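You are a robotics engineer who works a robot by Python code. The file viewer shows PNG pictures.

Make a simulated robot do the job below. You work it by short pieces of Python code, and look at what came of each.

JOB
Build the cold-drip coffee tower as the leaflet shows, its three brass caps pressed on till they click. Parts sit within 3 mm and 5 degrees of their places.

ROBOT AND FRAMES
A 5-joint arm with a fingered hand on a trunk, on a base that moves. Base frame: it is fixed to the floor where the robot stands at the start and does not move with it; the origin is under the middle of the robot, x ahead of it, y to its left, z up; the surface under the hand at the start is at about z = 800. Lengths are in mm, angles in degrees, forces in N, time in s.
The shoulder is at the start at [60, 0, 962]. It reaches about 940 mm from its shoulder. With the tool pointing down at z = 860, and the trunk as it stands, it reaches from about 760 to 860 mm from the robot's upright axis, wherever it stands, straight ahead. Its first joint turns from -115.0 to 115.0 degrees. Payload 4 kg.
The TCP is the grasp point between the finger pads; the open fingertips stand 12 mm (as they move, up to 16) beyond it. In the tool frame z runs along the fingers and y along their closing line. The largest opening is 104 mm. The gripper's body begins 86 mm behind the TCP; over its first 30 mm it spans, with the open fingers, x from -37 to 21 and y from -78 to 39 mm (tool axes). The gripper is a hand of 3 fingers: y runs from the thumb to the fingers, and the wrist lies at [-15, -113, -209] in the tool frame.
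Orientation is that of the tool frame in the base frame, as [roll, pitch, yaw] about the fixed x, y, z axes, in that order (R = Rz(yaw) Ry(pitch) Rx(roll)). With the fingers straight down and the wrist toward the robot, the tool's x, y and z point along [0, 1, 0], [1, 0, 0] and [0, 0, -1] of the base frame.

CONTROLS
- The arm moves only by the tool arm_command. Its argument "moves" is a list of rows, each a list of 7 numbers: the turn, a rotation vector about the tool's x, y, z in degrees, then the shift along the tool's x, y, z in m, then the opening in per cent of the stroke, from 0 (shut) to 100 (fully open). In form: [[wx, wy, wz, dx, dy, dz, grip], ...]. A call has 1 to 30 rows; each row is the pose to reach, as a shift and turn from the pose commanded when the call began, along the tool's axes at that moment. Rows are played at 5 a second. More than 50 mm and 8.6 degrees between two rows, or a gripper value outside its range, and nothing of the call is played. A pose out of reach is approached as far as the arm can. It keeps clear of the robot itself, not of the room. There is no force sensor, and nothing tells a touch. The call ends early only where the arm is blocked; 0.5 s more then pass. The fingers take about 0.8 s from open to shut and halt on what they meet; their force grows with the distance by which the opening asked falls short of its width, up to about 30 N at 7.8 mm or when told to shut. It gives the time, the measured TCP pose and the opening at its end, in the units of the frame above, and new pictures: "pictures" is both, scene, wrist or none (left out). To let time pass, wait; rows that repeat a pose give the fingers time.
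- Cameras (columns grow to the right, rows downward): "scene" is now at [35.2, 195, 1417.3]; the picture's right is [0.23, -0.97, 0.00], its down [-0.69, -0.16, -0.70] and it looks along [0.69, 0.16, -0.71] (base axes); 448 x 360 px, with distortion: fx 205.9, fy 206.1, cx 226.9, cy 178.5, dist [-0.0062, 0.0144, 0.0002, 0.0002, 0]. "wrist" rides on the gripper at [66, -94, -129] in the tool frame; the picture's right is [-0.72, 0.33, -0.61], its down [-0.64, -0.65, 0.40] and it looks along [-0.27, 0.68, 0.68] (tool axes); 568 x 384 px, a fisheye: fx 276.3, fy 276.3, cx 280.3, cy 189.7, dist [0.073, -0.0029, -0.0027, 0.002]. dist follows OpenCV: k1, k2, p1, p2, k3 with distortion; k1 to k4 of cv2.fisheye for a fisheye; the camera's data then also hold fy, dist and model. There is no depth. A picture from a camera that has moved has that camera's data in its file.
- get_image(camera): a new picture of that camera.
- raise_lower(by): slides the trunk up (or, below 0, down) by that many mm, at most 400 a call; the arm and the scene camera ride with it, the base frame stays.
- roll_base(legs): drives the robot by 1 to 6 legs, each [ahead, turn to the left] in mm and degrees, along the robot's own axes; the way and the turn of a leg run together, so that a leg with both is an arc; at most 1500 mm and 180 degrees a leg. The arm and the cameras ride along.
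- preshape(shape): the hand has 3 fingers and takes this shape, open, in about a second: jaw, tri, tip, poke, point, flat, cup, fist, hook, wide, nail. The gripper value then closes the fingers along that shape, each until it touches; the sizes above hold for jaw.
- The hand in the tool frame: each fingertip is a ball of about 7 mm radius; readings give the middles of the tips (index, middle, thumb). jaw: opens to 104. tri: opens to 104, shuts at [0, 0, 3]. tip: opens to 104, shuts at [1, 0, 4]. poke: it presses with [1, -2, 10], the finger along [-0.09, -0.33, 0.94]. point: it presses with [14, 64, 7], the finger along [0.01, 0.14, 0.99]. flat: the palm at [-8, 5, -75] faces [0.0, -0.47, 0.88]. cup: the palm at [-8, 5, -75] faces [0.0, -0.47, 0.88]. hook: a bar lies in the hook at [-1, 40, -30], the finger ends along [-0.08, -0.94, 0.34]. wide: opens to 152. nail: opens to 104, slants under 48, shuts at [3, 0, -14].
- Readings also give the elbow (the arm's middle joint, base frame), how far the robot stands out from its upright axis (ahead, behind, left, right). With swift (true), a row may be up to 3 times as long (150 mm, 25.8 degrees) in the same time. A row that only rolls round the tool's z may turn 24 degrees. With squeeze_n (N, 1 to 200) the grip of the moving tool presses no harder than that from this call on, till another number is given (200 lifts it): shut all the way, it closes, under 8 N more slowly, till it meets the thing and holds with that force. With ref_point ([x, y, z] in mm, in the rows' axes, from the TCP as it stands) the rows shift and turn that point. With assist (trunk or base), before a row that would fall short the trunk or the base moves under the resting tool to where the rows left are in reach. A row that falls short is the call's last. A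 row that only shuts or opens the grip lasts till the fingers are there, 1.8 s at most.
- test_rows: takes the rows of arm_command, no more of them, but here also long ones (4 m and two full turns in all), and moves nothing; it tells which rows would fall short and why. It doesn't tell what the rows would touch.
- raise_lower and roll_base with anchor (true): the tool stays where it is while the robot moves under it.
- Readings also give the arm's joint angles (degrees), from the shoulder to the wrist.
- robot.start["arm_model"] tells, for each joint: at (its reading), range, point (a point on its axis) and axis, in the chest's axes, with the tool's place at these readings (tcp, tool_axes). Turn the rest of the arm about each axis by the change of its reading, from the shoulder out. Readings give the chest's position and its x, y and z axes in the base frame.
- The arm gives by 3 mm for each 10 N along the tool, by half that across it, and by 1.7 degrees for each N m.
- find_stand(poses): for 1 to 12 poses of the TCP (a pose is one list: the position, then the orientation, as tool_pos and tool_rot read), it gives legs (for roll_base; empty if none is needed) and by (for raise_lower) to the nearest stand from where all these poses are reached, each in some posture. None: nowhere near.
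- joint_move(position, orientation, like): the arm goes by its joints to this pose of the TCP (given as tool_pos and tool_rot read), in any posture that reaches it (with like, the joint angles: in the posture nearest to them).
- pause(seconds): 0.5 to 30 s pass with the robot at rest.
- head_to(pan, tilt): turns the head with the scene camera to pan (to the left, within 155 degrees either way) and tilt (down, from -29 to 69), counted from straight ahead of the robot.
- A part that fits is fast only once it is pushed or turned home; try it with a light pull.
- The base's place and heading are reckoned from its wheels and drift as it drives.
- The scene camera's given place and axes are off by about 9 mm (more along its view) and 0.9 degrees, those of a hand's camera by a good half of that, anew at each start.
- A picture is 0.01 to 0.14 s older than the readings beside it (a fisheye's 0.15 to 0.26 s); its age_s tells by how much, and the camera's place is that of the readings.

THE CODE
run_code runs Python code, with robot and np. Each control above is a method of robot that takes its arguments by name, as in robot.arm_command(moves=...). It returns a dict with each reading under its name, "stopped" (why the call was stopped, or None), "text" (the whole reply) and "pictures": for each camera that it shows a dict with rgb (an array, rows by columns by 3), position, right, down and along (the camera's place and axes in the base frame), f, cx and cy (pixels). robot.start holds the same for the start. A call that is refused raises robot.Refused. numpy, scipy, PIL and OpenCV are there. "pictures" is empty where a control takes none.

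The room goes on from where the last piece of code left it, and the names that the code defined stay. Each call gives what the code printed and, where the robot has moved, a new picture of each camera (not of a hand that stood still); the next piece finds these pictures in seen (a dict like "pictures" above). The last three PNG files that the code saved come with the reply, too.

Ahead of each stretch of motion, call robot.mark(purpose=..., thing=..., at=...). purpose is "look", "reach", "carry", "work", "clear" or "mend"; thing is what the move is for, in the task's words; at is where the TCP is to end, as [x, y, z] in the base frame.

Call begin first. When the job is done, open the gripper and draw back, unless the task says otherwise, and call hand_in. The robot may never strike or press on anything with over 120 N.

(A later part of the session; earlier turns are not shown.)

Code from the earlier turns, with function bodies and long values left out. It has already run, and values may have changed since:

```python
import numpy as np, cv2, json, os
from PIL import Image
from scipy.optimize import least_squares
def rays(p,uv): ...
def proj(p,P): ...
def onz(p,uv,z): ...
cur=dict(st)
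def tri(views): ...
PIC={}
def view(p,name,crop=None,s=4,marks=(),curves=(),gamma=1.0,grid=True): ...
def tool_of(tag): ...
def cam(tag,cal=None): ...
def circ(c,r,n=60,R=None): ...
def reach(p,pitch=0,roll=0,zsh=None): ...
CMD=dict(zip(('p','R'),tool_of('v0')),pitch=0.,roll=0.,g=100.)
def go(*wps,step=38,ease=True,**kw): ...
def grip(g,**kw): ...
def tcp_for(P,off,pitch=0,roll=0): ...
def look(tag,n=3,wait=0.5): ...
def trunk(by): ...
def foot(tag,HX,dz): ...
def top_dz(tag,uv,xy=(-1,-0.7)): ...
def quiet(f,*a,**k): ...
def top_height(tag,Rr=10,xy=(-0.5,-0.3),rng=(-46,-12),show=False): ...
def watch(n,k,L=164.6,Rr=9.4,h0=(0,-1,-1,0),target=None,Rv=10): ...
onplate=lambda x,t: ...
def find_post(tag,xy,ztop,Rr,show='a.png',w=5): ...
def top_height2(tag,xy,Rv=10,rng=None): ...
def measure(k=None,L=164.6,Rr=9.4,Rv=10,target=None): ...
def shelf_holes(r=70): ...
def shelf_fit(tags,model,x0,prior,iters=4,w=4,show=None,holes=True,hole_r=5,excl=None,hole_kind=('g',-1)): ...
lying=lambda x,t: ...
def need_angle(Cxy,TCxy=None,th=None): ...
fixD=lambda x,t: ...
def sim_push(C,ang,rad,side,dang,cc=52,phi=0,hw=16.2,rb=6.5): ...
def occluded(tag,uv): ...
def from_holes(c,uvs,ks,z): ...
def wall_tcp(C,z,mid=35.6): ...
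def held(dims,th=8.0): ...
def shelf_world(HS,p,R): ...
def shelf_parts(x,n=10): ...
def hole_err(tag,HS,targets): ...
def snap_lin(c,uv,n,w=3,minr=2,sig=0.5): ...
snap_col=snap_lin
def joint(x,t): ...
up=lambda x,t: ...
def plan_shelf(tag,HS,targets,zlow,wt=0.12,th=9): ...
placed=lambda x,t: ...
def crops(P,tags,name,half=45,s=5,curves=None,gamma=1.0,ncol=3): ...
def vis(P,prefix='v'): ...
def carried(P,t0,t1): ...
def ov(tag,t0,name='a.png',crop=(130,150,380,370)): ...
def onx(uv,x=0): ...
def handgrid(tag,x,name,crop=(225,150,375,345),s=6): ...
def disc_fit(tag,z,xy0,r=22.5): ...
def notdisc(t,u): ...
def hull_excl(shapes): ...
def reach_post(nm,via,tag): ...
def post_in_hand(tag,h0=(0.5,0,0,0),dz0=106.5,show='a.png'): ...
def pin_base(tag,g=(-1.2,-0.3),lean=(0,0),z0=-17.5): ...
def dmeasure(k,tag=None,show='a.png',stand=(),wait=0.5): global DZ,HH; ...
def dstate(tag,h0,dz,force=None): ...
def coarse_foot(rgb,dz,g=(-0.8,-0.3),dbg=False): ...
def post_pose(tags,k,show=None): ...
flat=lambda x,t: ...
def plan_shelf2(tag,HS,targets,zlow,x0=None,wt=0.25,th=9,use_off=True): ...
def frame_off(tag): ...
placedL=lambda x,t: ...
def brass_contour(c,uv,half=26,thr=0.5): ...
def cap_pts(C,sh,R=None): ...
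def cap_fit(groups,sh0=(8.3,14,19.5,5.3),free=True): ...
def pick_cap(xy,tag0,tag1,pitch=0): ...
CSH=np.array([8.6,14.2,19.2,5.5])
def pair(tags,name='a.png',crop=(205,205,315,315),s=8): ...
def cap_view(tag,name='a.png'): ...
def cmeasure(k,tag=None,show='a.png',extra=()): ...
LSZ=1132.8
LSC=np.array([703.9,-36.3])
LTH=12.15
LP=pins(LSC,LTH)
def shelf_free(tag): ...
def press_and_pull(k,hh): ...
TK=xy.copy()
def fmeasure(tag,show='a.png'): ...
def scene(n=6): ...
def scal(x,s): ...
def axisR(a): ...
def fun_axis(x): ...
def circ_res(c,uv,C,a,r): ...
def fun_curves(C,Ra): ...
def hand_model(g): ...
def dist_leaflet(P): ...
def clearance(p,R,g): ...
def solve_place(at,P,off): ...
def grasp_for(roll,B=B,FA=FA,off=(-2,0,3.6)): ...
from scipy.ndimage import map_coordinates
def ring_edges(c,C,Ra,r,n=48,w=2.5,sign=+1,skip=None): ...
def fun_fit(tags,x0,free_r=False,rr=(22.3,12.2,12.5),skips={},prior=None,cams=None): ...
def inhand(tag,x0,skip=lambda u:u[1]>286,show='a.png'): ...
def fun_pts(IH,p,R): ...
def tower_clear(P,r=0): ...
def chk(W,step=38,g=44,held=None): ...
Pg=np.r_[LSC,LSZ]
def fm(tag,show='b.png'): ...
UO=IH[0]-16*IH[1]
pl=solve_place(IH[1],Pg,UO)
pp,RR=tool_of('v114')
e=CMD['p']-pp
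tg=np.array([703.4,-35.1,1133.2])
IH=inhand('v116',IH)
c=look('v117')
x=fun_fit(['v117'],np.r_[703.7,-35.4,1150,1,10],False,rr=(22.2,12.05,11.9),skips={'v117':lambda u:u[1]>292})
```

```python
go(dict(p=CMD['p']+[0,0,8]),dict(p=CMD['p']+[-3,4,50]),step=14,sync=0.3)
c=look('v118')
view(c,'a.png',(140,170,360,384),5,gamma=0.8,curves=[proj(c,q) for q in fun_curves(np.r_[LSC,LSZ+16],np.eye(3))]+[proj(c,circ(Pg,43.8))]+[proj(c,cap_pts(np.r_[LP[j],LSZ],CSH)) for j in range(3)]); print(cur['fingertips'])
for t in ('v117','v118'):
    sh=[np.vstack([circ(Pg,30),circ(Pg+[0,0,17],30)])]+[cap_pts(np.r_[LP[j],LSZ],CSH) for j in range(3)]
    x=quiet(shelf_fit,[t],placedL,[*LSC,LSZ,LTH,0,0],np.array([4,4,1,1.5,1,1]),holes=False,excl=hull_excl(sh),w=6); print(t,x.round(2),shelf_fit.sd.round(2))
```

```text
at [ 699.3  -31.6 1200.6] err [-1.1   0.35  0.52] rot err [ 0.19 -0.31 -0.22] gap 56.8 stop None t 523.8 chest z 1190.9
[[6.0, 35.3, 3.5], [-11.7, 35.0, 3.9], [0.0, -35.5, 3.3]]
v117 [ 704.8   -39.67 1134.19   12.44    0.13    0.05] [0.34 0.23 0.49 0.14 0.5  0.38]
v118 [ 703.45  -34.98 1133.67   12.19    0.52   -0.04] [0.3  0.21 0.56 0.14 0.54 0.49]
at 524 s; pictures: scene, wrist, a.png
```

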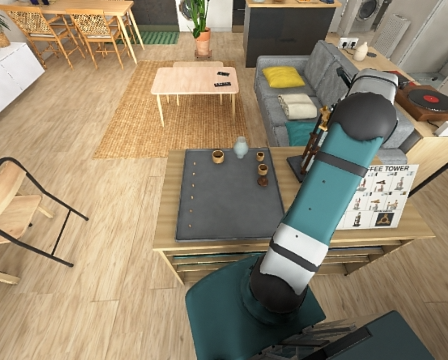

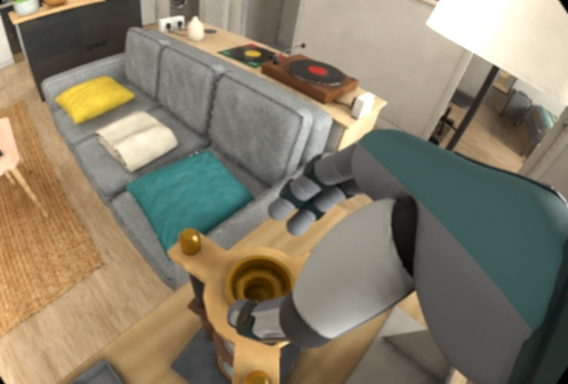

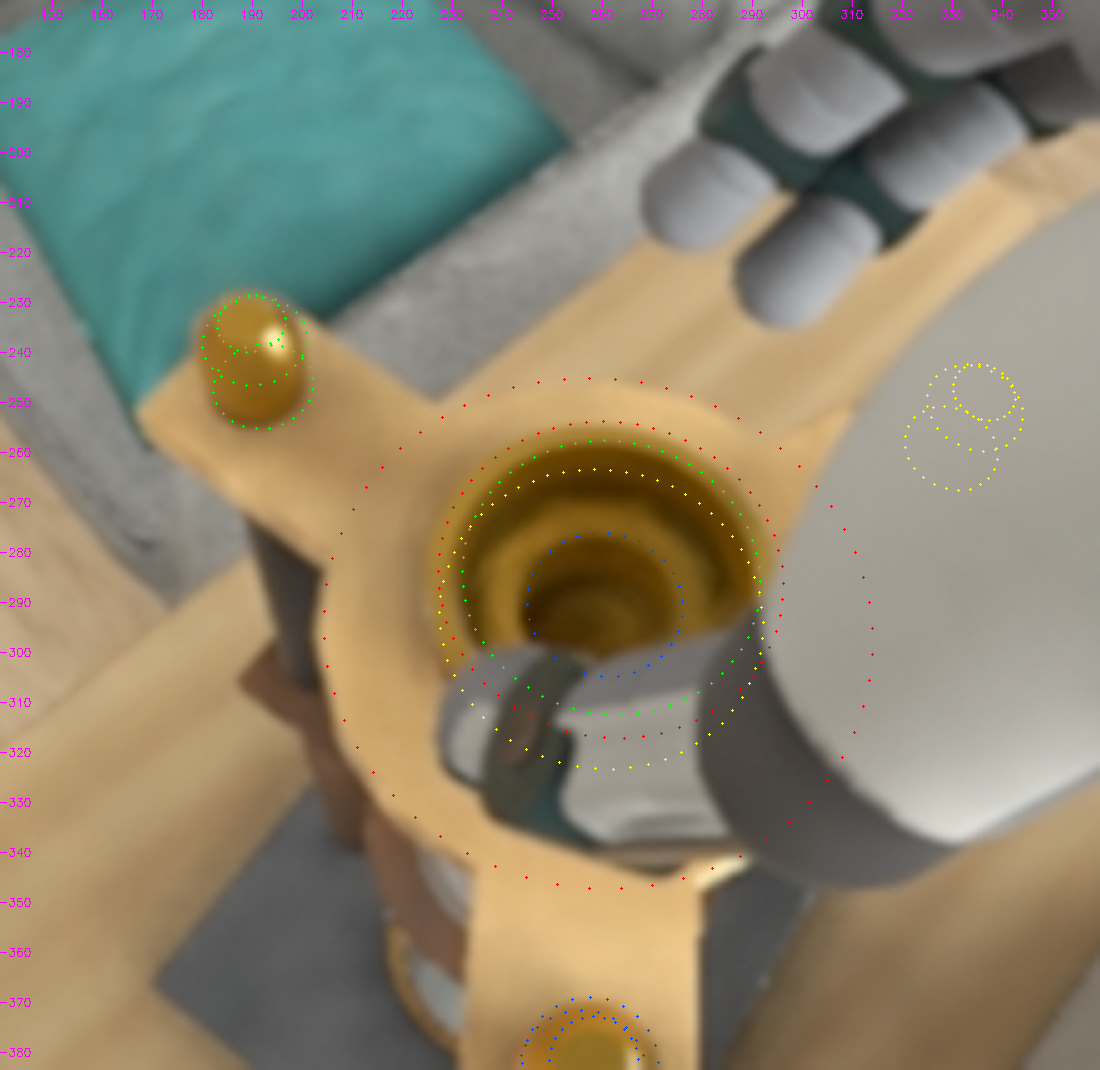

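```python
x=fun_fit(['v118'],np.r_[703.5,-35,1149.6,1,10],False,rr=(22.2,12.05,11.9),skips={'v118':lambda u:u[1]>297 or u[0]>289})
print(vis(np.r_[TK[:2],880])); print(vis(np.r_[TK[:2],880],'w'))
print(vis(np.array([622,238,825.]))); print(vis(np.array([622,238,825.]),'w'))
import os; print(sorted(os.listdir('.')))
```

```text
['v118'] [ 704.11  -34.68 1150.25   -1.2   106.6    22.2    12.05   11.9 ] sd [ 0.31  0.28  0.59  0.47 30.98  0.    0.    0.  ] rms 0.16 [(27, 21)]
[('v5', 359, [108, 154], [626.0, 279.0, 1187.0]), ('v10', 270, [166, 94], [612.0, 304.0, 1068.0]), ('v11', 218, [200, 28], [616.0, 303.0, 988.0]), ('v12', 254, [171, 82], [615.0, 304.0, 1048.0]), ('v13', 212, [204, 19], [619.0, 303.0, 979.0]), ('v17', 499, [382, 343], [495.0, 620.0, 1153.0]), ('v22', 440, [416, 314], [503.0, 594.0, 1075.0]), ('v23', 441, [416, 312], [500.0, 592.0, 1075.0]), ('v25', 480, [399, 339], [498.0, 618.0, 1121.0]), ('v31', 454, [367, 367], [574.0, 623.0, 1149.0]), ('v32', 412, [415, 367], [573.0, 623.0, 1069.0]), ('v33', 412, [415, 367], [573.0, 623.0, 1069.0]), ('v34', 411, [414, 366], [574.0, 622.0, 1068.0]), ('v35', 411, [414, 366], [574.0, 622.0, 1068.0]), ('v53', 295, [321, 346], [693.0, 515.0, 1088.0]), ('v54', 264, [360, 343], [691.0, 515.0, 1040.0]), ('v55', 314, [305, 345], [691.0, 515.0, 1113.0]), ('v79', 349, [356, 101], [481.0, 417.0, 988.0]), ('v80', 356, [404, 103], [469.0, 438.0, 945.0]), ('v81', 417, [369, 70], [403.0, 413.0, 969.0]), ('v82', 413, [381, 59], [403.0, 413.0, 945.0]), ('v83', 420, [361, 76], [403.0, 412.0, 981.0]), ('v100', 167, [109, 137], [716.0, 300.0, 1017.0]), ('v101', 139, [123, 97], [716.0, 302.0, 982.0]), ('v102', 182, [106, 159], [718.0, 303.0, 1037.0]), ('v104', 508, [94, 212], [637.0, 279.0, 1357.0]), ('v105', 575, [290, 335], [544.0, 591.0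, 1326.0])]
[('w58', 433, [385, 366], [573.0, 621.0, 1114.0]), ('w59', 433, [385, 366], [573.0, 621.0, 1114.0]), ('w60', 433, [385, 366], [573.0, 621.0, 1114.0])]
[('v5', 364, [116, 337], [626.0, 279.0, 1187.0]), ('v10', 251, [165, 341], [612.0, 304.0, 1068.0]), ('v11', 175, [198, 355], [616.0, 303.0, 988.0]), ('v12', 233, [169, 346], [615.0, 304.0, 1048.0]), ('v13', 167, [202, 360], [619.0, 303.0, 979.0]), ('v42', 334, [391, 366], [489.0, 490.0, 1000.0]), ('v104', 533, [104, 340], [637.0, 279.0, 1357.0]), ('v107', 334, [166, 121], [402.0, 265.0, 1076.0]), ('v108', 333, [140, 94], [389.0, 243.0, 1063.0]), ('v109', 302, [216, 6], [369.0, 225.0, 990.0]), ('v112', 312, [214, 94], [387.0, 277.0, 1027.0]), ('v113', 311, [215, 93], [387.0, 277.0, 1026.0])]
[]
['.link', '.mark', '.new', '.shown', 'a.png', 'b.png', 'c.png', 'now.json', 'pics', 'printed.txt', 'scene_now.png']
at 524 s; pictures: none, as the robot has not moved
```

```python
crops(np.r_[TK[:2],875],['v10','v12','v79','v81','v100','v102'],'a.png',80,4,gamma=0.9)
print([k for k in PIC if not k.startswith(('v','w'))])
```

```text
['back', 'A1']
at 524 s; pictures: a.png
```

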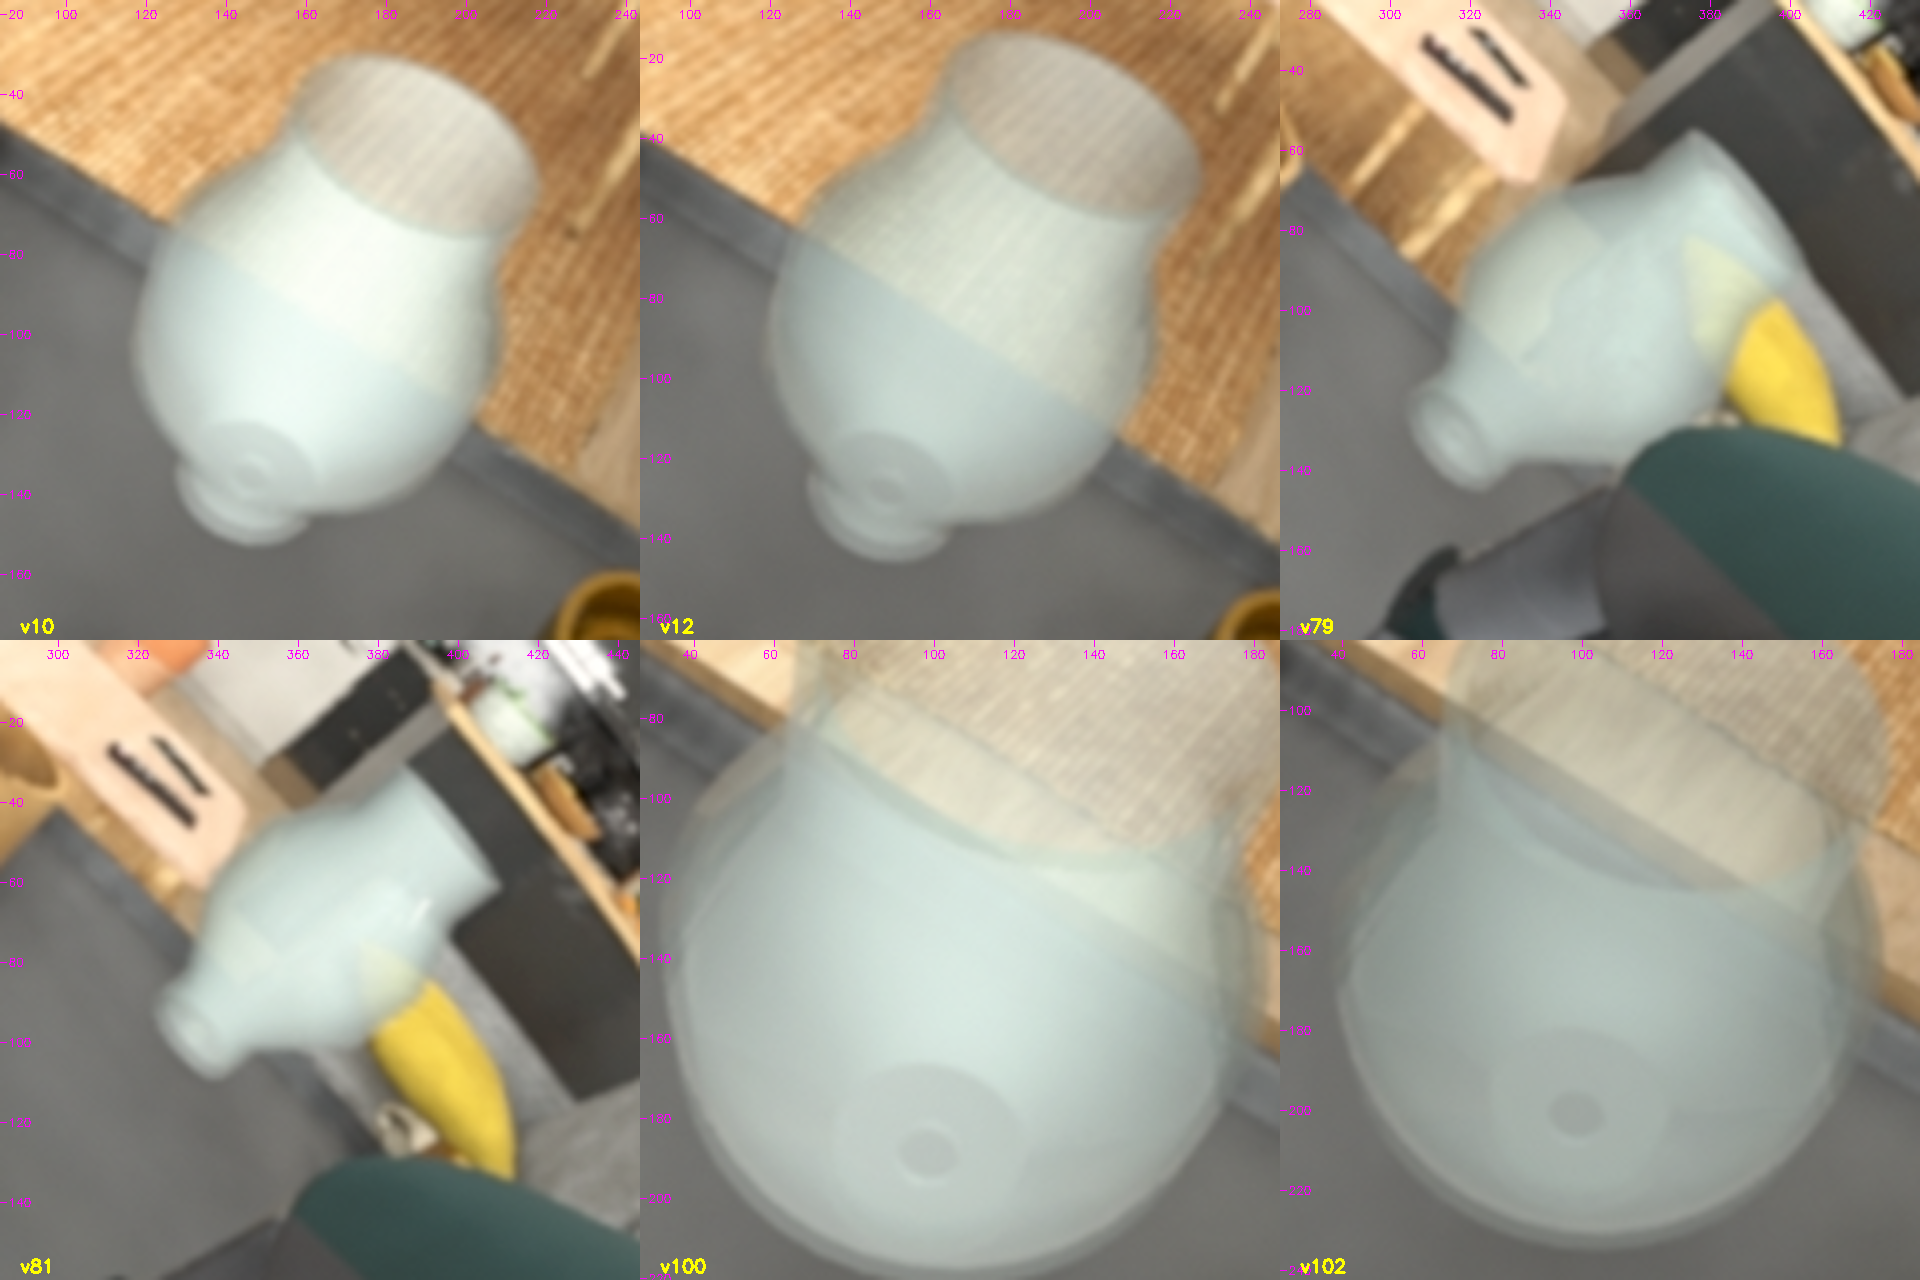

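```python
KN=np.array([0,14,22,32,44,56,68,80,92,102.])
def tank_prof(y):
    "y: x,y,H,rf,r2..r8,rn"
    H=y[2]; z=np.r_[KN,H]; r=np.r_[y[3],y[3],y[4:11],y[11],y[11]]; zz=np.linspace(0,H,64); return zz,np.interp(zz,z,r)
def sil(c,C,Ra,zz,rr,k=4,n=160):
    m=np.zeros((384*k,568*k),np.uint8)
    for z,r in zip(zz,rr): cv2.fillConvexPoly(m,np.round(((proj(c,circ(C+z*Ra[:,2],r,60,R=Ra))+.5)*k-.5)*16).astype(np.int32),255,shift=4)
    cs=max(cv2.findContours(m,cv2.RETR_EXTERNAL,cv2.CHAIN_APPROX_NONE)[0],key=len)[:,0].astype(float); cs=(cs+.5)/k-.5
    from scipy.ndimage import gaussian_filter1d
    cs=gaussian_filter1d(cs,6,axis=0,mode='wrap'); T=np.roll(cs,-3,0)-np.roll(cs,3,0); N=np.c_[T[:,1],-T[:,0]]; N/=np.linalg.norm(N,axis=1)[:,None]+1e-9
    i=np.linspace(0,len(cs)-1,n).astype(int); return cs[i],N[i]
def sil_res(c,u,C,Ra,zz,rr):
    d=rays(c,u)@Ra; o=(c['position']-C)@Ra
    z2=np.linspace(zz[0],zz[-1],250); r2=np.interp(z2,zz,rr)
    t=(z2[None]-o[2])/d[:,2:3]; P=o[None,None,:2]+d[:,None,:2]*t[...,None]; e=np.linalg.norm(P,axis=2)-r2; k=e.argmin(1)
    Pk=P[np.arange(len(u)),k]; nn=Pk/np.linalg.norm(Pk,axis=1)[:,None]; sc=1/np.sqrt(1+((nn*d[:,:2]).sum(1)/d[:,2])**2)
    return e.min(1)*sc
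y0=np.r_[TK[:2],125,20.2,24,33,40,43,42,38,32,27]; y=y0.copy(); tags=['v10','v12','v79','v81','v100','v102']; off=np.zeros((len(tags),2))
for it in range(5):
    obs=[]
    for t,o in zip(tags,off):
        c=cam(t); uv,n=sil(c,np.r_[y[:2]+o,808.6],np.eye(3),*tank_prof(y)); u,ok=snap_col(c,uv,n,4 if it<2 else 2); ok&=~occluded(t,u)&(u[:,1]>3); obs.append((c,u[ok]))
    def f(v):
        yy=v[:12]; oo=v[12:].reshape(-1,2); zz,rr=tank_prof(yy)
        return np.r_[np.concatenate([sil_res(c,u,np.r_[yy[:2]+o,808.6],np.eye(3),zz,rr) for (c,u),o in zip(obs,oo)]),(yy-y0)*0.05,oo.ravel()*0.5]
    s=least_squares(f,np.r_[y,off.ravel()],loss='soft_l1',f_scale=0.5,diff_step=None); y=s.x[:12]; off=s.x[12:].reshape(-1,2)
print(y.round(1),off.round(1),np.std(s.fun))
TY=y.copy()
ims=[]
for t,o,(c,u) in zip(tags,off,obs):
    m=proj(c,np.r_[y[:2],875])[0]; h=80 if t<'v2' and len(t)==3 or len(t)==3 else 107; x0=int(min(max(m[0]-h,0),568-2*h)); y0_=int(min(max(m[1]-h,0),384-2*h))
    a=view(c,None,(x0,y0_,x0+2*h,y0_+2*h),4 if h==80 else 3,curves=[sil(c,np.r_[y[:2]+o,808.6],np.eye(3),*tank_prof(y))[0],u,proj(c,circ(np.r_[y[:2]+o,808.6+y[2]],y[11]))]); ims.append(a[:640,:640])
Image.fromarray(np.vstack([np.hstack(ims[:3]),np.hstack(ims[3:])])).save('a.png')
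```

```text
[803.5 336.8 124.6  19.7  21.2  28.9  36.9  41.   41.6  41.3  34.3  26.7] [[-0.6 -0.2]
 [-0.7 -0.4]
 [ 0.3  1.4]
 [-0.5  0.9]
 [ 0.4 -0.8]
 [ 1.7 -0.3]] 0.4396271658002317
at 524 s; pictures: a.png
```

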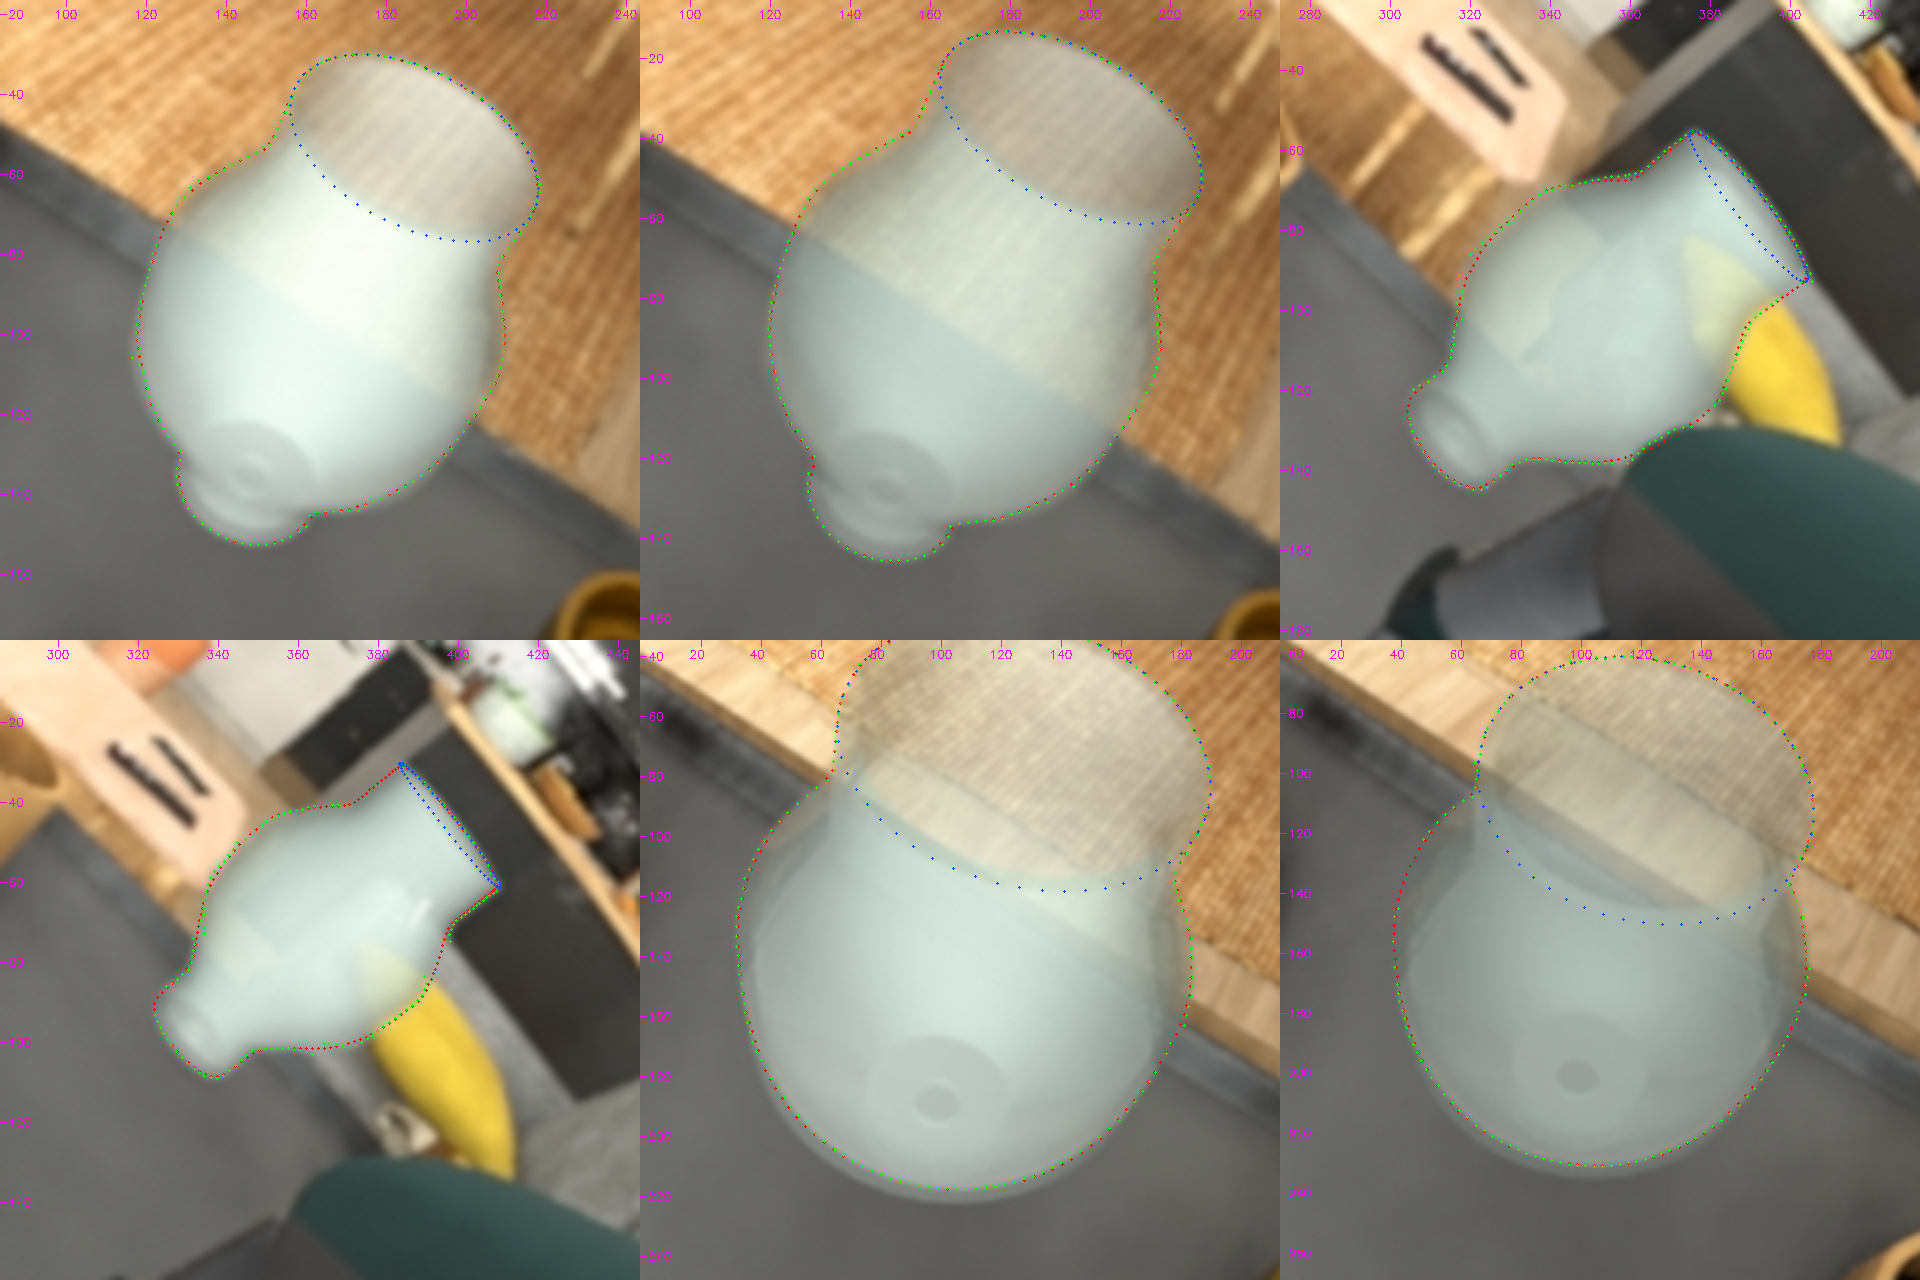

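```python
TK=np.array([803.6,336.7]); TH=124.6
pg=tcp_for(np.r_[TK,808.6+TH-11],(-1.7,0,3.6),0,0); print(pg,reach(pg))
W=[dict(p=[735,110,1205],pitch=5,roll=20,g=62),dict(p=pg+[-4,-14,95],pitch=0,roll=0,g=72),dict(p=pg+[0,0,32])]
chk(W,g=62)
robot.mark(purpose='reach',thing='glass tank',at=[float(v) for v in pg])
go(*W,sync=0.15)
c=look('v119')
zz,rr=tank_prof(TY)
view(c,'a.png',(140,170,380,384),5,gamma=1.0,curves=[sil(c,np.r_[TK,808.6],np.eye(3),zz,rr)[0],proj(c,circ(np.r_[TK,808.6+TH],26.8))])
```

```text
[803.63 338.4  925.8 ] 631.4853990111795
[ 702.7  -21.  1200.6    9.7   42.3   54.6] leaf 224.0 hand-tower (40.6, 52.8) held-tower  reach 601.0
[ 708.1    0.7 1201.3    8.9   38.6   55.8] leaf 227.0 hand-tower (44.5, 54.4) held-tower  reach 601.0
[ 716.1   33.3 1202.4    7.7   33.    57.7] leaf 232.0 hand-tower (46.6, 56.6) held-tower  reach 602.0
[ 724.1   65.8 1203.5    6.6   27.5   59.5] leaf 237.0 hand-tower (58.6, 58.7) held-tower  reach 604.0
[ 732.2   98.1 1203.3    5.4   22.1   61.3] leaf 244.0 hand-tower (82.4, 64.4) held-tower  reach 608.0
[ 740.3  127.5 1189.9    4.6   18.4   62.8] leaf 247.0 hand-tower (103.3, 73.2) held-tower  reach 607.0
[ 748.5  154.7 1166.6    4.    15.8   64.1] leaf 250.0 hand-tower (125.4, 88.7) held-tower  reach 604.0
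[ 756.7  181.9 1143.2    3.3   13.3   65.4] leaf 257.0 hand-tower (150.9, 113.6) held-tower  reach 603.0
[ 764.9  209.1 1119.9    2.7   10.8   66.6] leaf 267.0 hand-tower (168.2, 134.8) held-tower  reach 603.0
[ 773.1  236.3 1096.5    2.1    8.2   67.9] leaf 274.0 hand-tower (189.6, 155.7) held-tower  reach 606.0
[ 781.3  263.5 1073.2    1.4    5.7   69.2] leaf 280.0 hand-tower (210.7, 180.6) held-tower  reach 610.0
[ 789.5  290.6 1049.8    0.8    3.1   70.4] leaf 287.0 hand-tower (229.5, 206.5) held-tower  reach 616.0
[ 797.1  316.2 1025.4    0.2    0.8   71.6] leaf 295.0 hand-tower (246.0, 225.1) held-tower  reach 623.0
[801.4 330.4 993.6   0.    0.   72. ] leaf 293.0 hand-tower (251.6, 231.0) held-tower  reach 627.0
[802.9 335.7 969.7   0.    0.   72. ] leaf 288.0 hand-tower (253.2, 230.4) held-tower  reach 628.0
[803.6 338.4 957.8   0.    0.   72. ] leaf 286.0 hand-tower (254.7, 230.8) held-tower  reach 629.0
at [802.9 337.7 957. ] err [-0.73 -0.7  -0.8 ] rot err [-0.1   0.3   0.21] gap 74.7 stop None t 528.0 chest z 1190.9
at 528 s; pictures: scene, wrist, a.png
```

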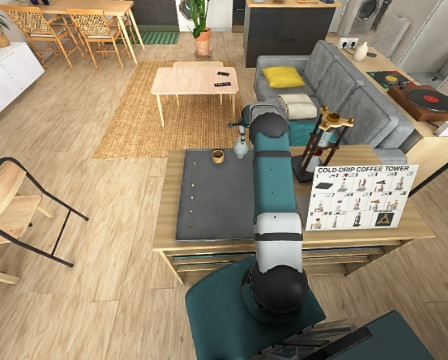

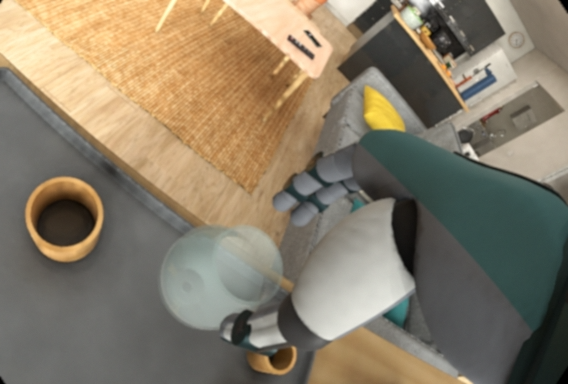

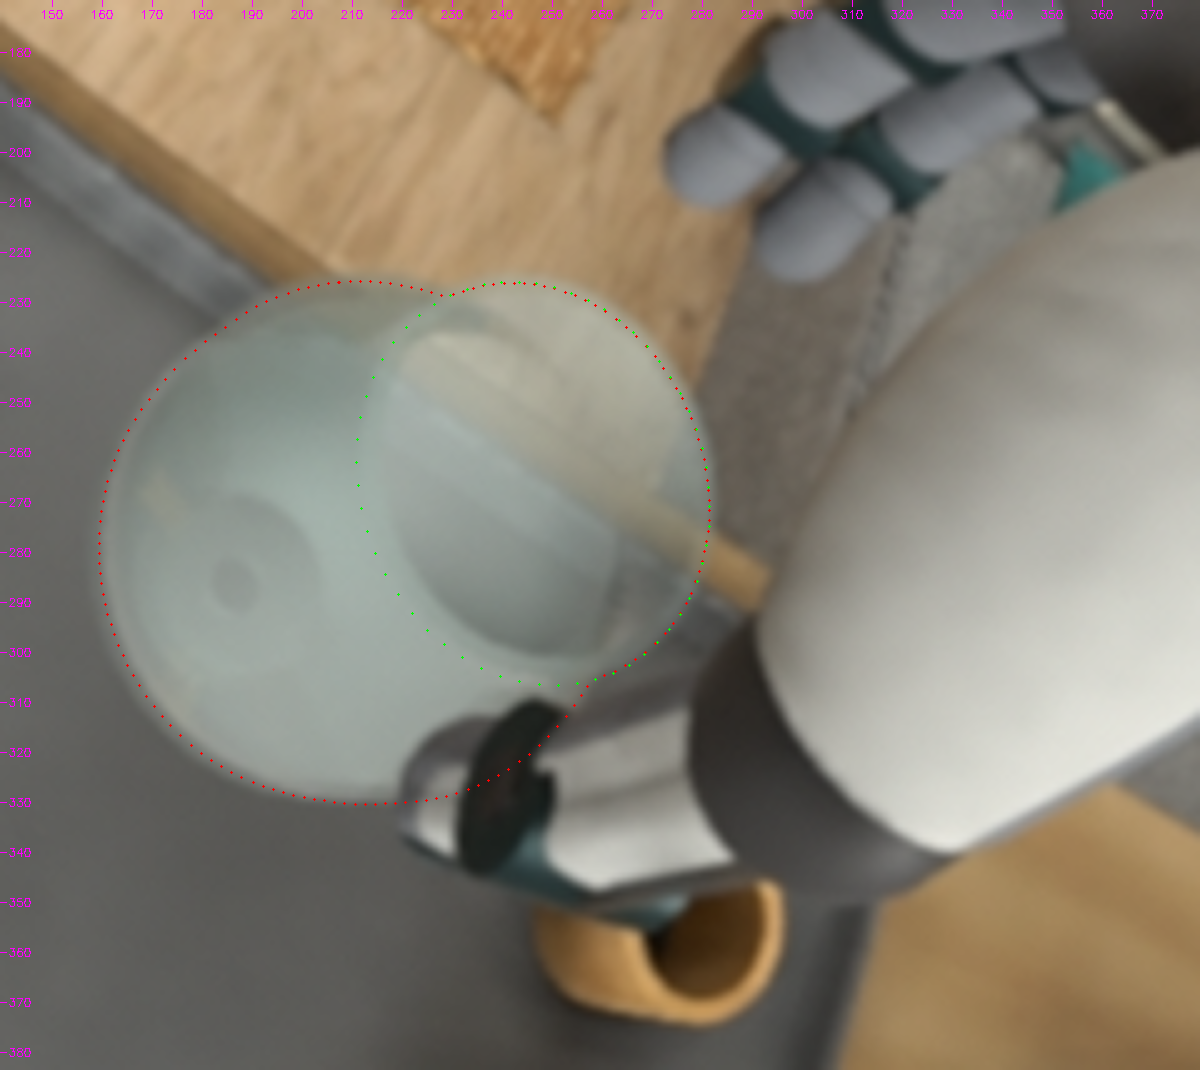

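```python
def spot(c,uv,r=9,frac=0.5):
    "centre of the small dark disc in the tank's foot"
    G=c['rgb'].astype(float).sum(2); uv=np.array(uv,float)
    for _ in range(4):
        ang=np.linspace(0,2*np.pi,32,endpoint=False); ts=np.arange(r*0.25,r*0.85,0.1); E=[]
        for a_ in ang:
            n=np.array([np.cos(a_),np.sin(a_)]); Q=uv+ts[:,None]*n; v=map_coordinates(G,[Q[:,1],Q[:,0]],order=3); d=v[14:]-v[:-14]; k=d.argmax(); E.append(uv+ts[k+7]*n)
        E=np.array(E); s=least_squares(lambda y:np.linalg.norm(E-y[:2],axis=1)-y[2],np.r_[uv,r/2],loss='soft_l1',f_scale=0.4); uv=s.x[:2]
    return s.x
S_={'v119':spot(cam('v119'),(187,286)),'v100':spot(cam('v100'),(98.7,188.5),13),'v102':spot(cam('v102'),(98.7,201),12),'v10':spot(cam('v10'),(146.5,134.7),8),'v12':spot(cam('v12'),(148.5,127.7),8)}
print(S_); HP=tri([(cam(t),S_[t][:2]) for t in S_]); print(HP,[ (t,onz(cam(t),S_[t][:2],HP[2])[0].round(1)) for t in S_])
pg=tcp_for(np.r_[TK+[0.5,0],808.6+TH-11],(-1.7,0,3.6),0,0)
go(dict(p=pg+[0.4,0.4,0.4],g=68),step=14,sync=0)
c=look('v120'); s0=spot(c,proj(c,HP)[0],10); print(s0,proj(c,HP))
view(c,'a.png',(140,170,380,384),5,gamma=1.0,curves=[sil(c,np.r_[TK,808.6],np.eye(3),zz,rr)[0],proj(c,circ(np.r_[TK,808.6+TH],26.8))],marks=[s0[:2]])
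pp,RR=tool_of('v120'); print(RR.T@(np.r_[TK,808.6+TH-11]-pp))
```

```text
{'v119': array([186.5 , 286.74,   4.84]), 'v100': array([ 98.52, 188.91,   6.37]), 'v102': array([ 98.57, 201.03,   6.12]), 'v10': array([146.1 , 135.69,   3.27]), 'v12': array([149.26, 128.32,   3.48])}
[805.11 336.64 809.  ] [('v119', array([805.2, 336.2, 809. ])), ('v100', array([804.7, 336.5, 809. ])), ('v102', array([805.9, 336.9, 809. ])), ('v10', array([804.9, 337.1, 809. ])), ('v12', array([804.7, 336.5, 809. ]))]
at [803.4 336.4 924. ] err [-1.13 -2.4  -2.2 ] rot err [-0.2   0.    0.08] gap 71.1 stop None t 529.7 chest z 1190.9
[197.81 283.11   5.25] [[197.08 283.  ]]
[-0.2   0.1   2.35]
at 530 s; pictures: scene, wrist, a.png
```

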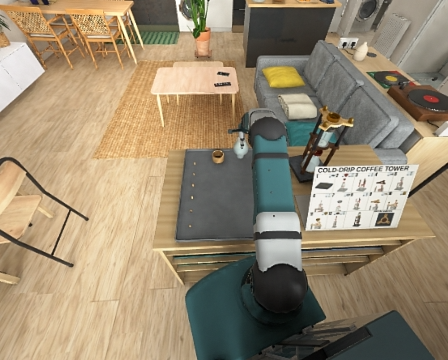

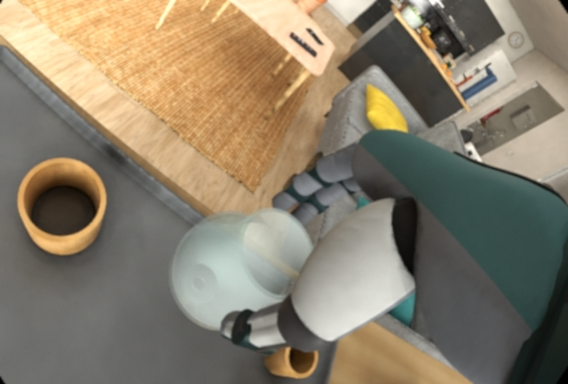

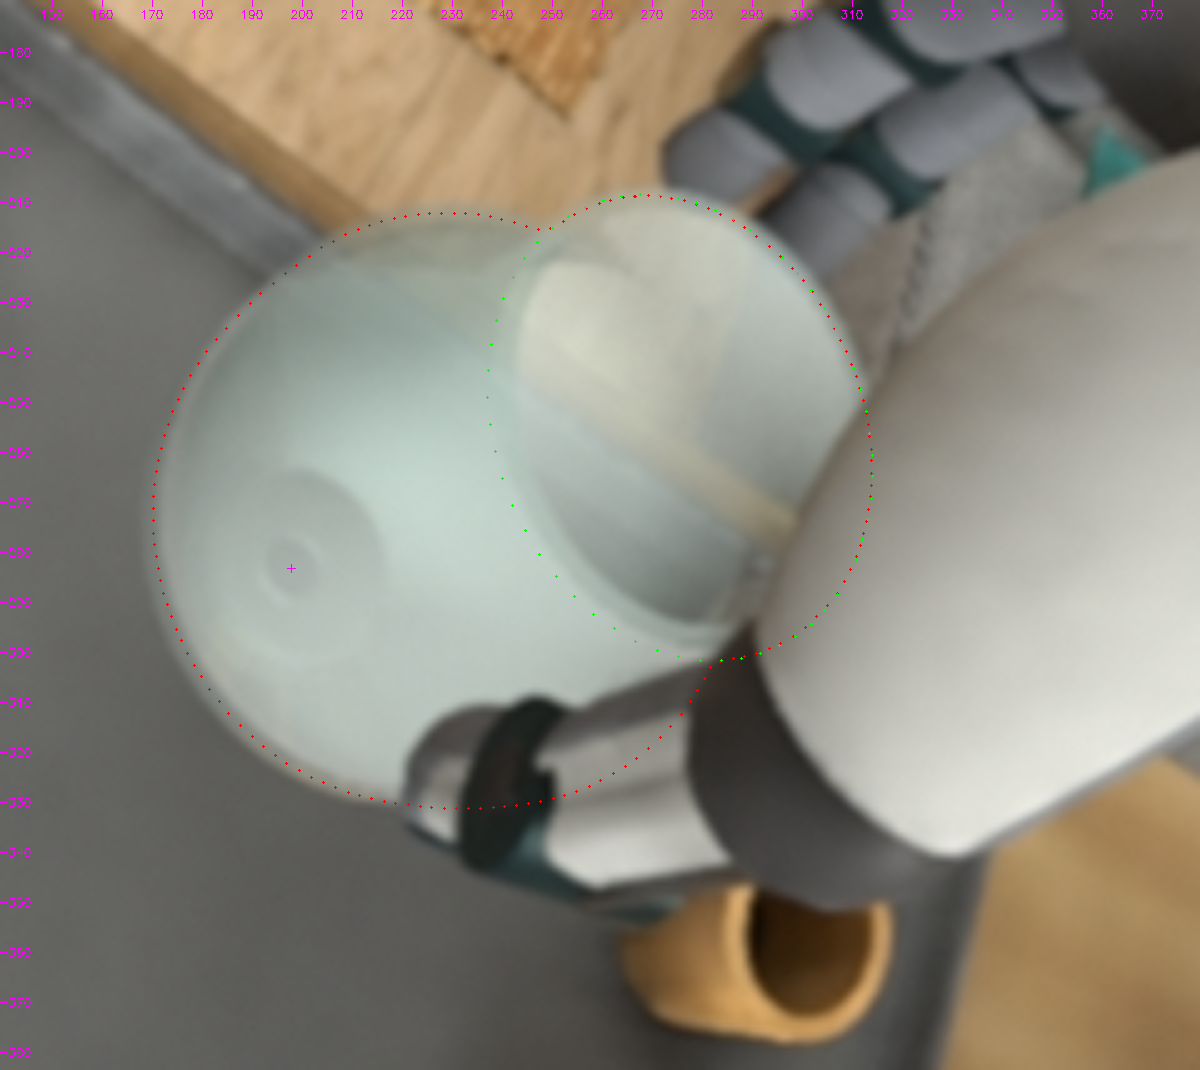

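```python
TK=np.array([804.8,336.6])
go(dict(p=CMD['p']+[1.5,1.0,0.5],g=60),sync=0)
grip(34,squeeze_n=18)
c=look('v121'); s1=spot(c,s0[:2],10); pp,RR=tool_of('v121'); print(s1,onz(c,s1[:2],809.0),RR.T@(onz(c,s1[:2],809.0)[0]-pp),cur['finger_gap'],cur['fingertips'])
view(c,'a.png',(140,170,380,384),5,gamma=1.0,curves=[sil(c,np.r_[TK,808.6],np.eye(3),zz,rr)[0],proj(c,circ(np.r_[TK,808.6+TH],26.8))],marks=[s1[:2]])
```

```text
at [805.6 338.7 924.5] err [-0.43 -1.1  -2.2 ] rot err [-0.1 -0.1 -0. ] gap 56.7 stop None t 530.9 chest z 1190.9
gap 45.5 tips [[7.1, 30.9, 4.0], [-12.2, 30.9, 4.5], [-0.2, -30.4, 3.4]] pos [805.8, 338.6, 924.0] [-180.0, 0.1, 89.2] None
[198.55 284.61   5.38] [[806.07 336.65 809.  ]] [ -1.78   0.83 115.08] 44.8 [[7.1, 30.9, 4.0], [-12.2, 30.9, 4.5], [-0.2, -30.4, 3.4]]
at 533 s; pictures: scene, wrist, a.png
```

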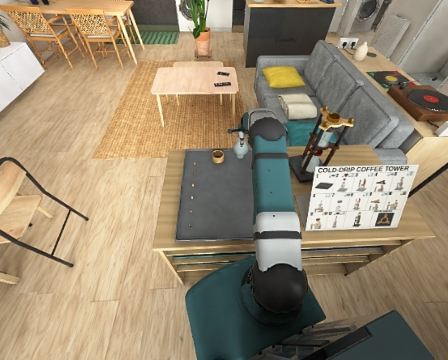

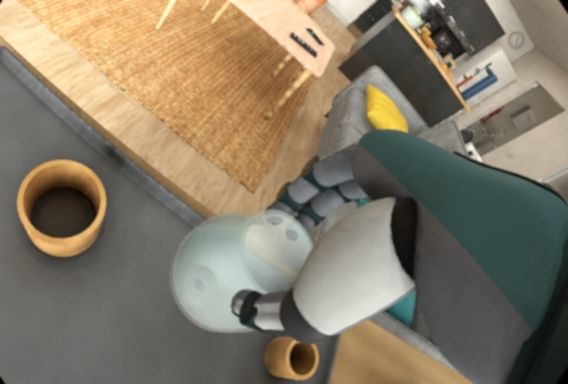

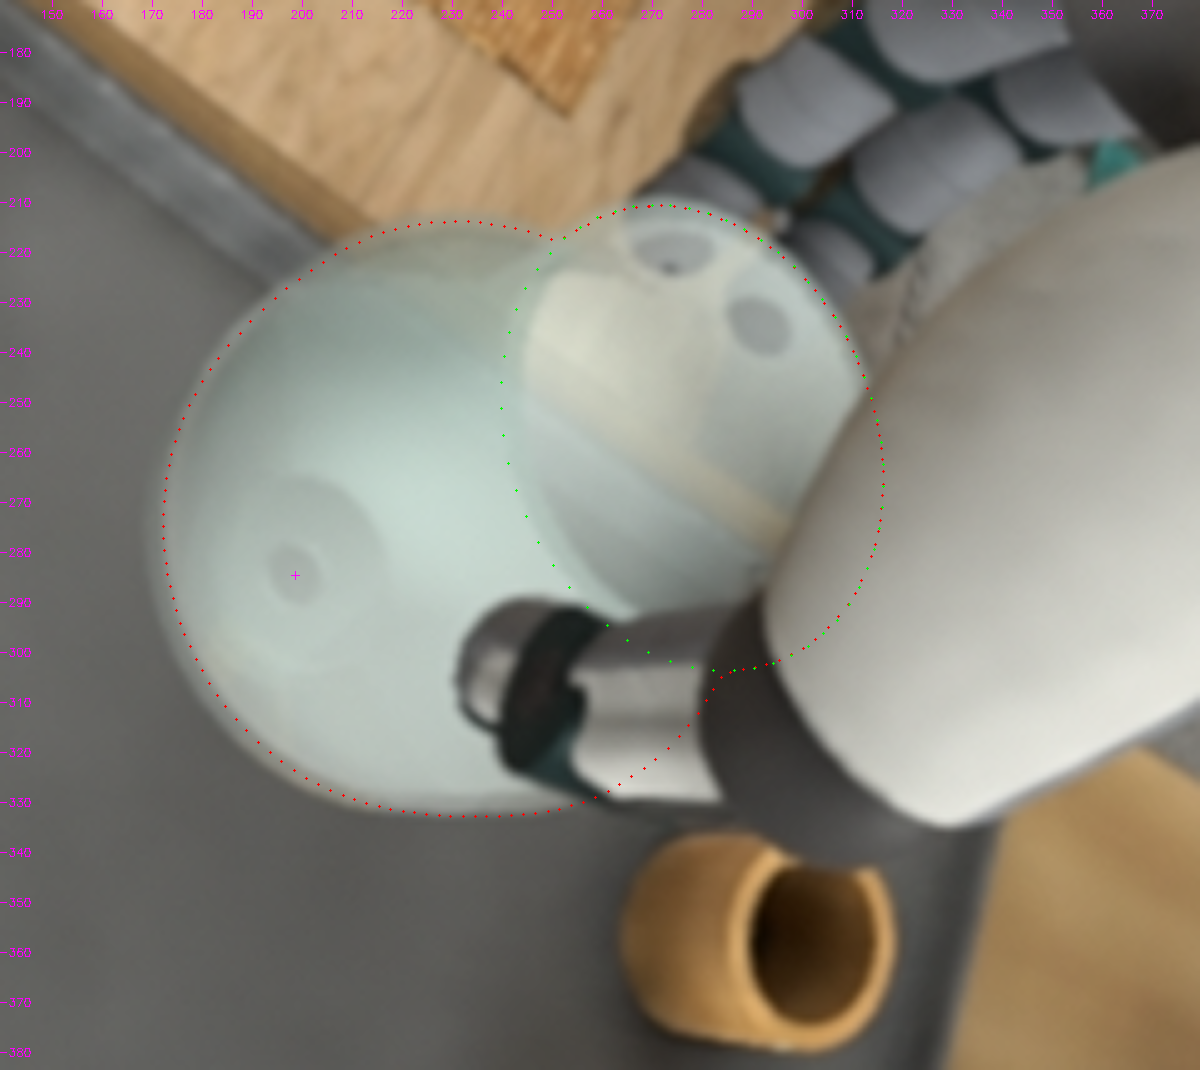

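```python
FOOT0=RR.T@(onz(c,s1[:2],809.0)[0]-pp)
robot.mark(purpose='carry',thing='glass tank',at=[703.7,-33.5,1253.0])
go(dict(p=CMD['p']+[-4,-4,60]),step=18,sync=0.3)
c=look('v122'); s2=spot(c,s1[:2],10); print(s1,s2,cur['finger_gap'],cur['fingertips'])
Image.fromarray(np.hstack([view(cam(t),None,(160,190,330,345),5,marks=[s[:2]]) for t,s in (('v121',s1),('v122',s2))])).save('a.png')
```

```text
at [802.2 335.6 985.1] err [ 0.17 -0.2  -1.6 ] rot err [-0.2  -0.1   0.21] gap 44.8 stop None t 534.1 chest z 1190.9
[198.55 284.61   5.38] [198.12 284.11   5.42] 44.8 [[7.1, 30.9, 4.0], [-12.2, 30.9, 4.5], [-0.2, -30.4, 3.4]]
at 535 s; pictures: scene, wrist, a.png
```

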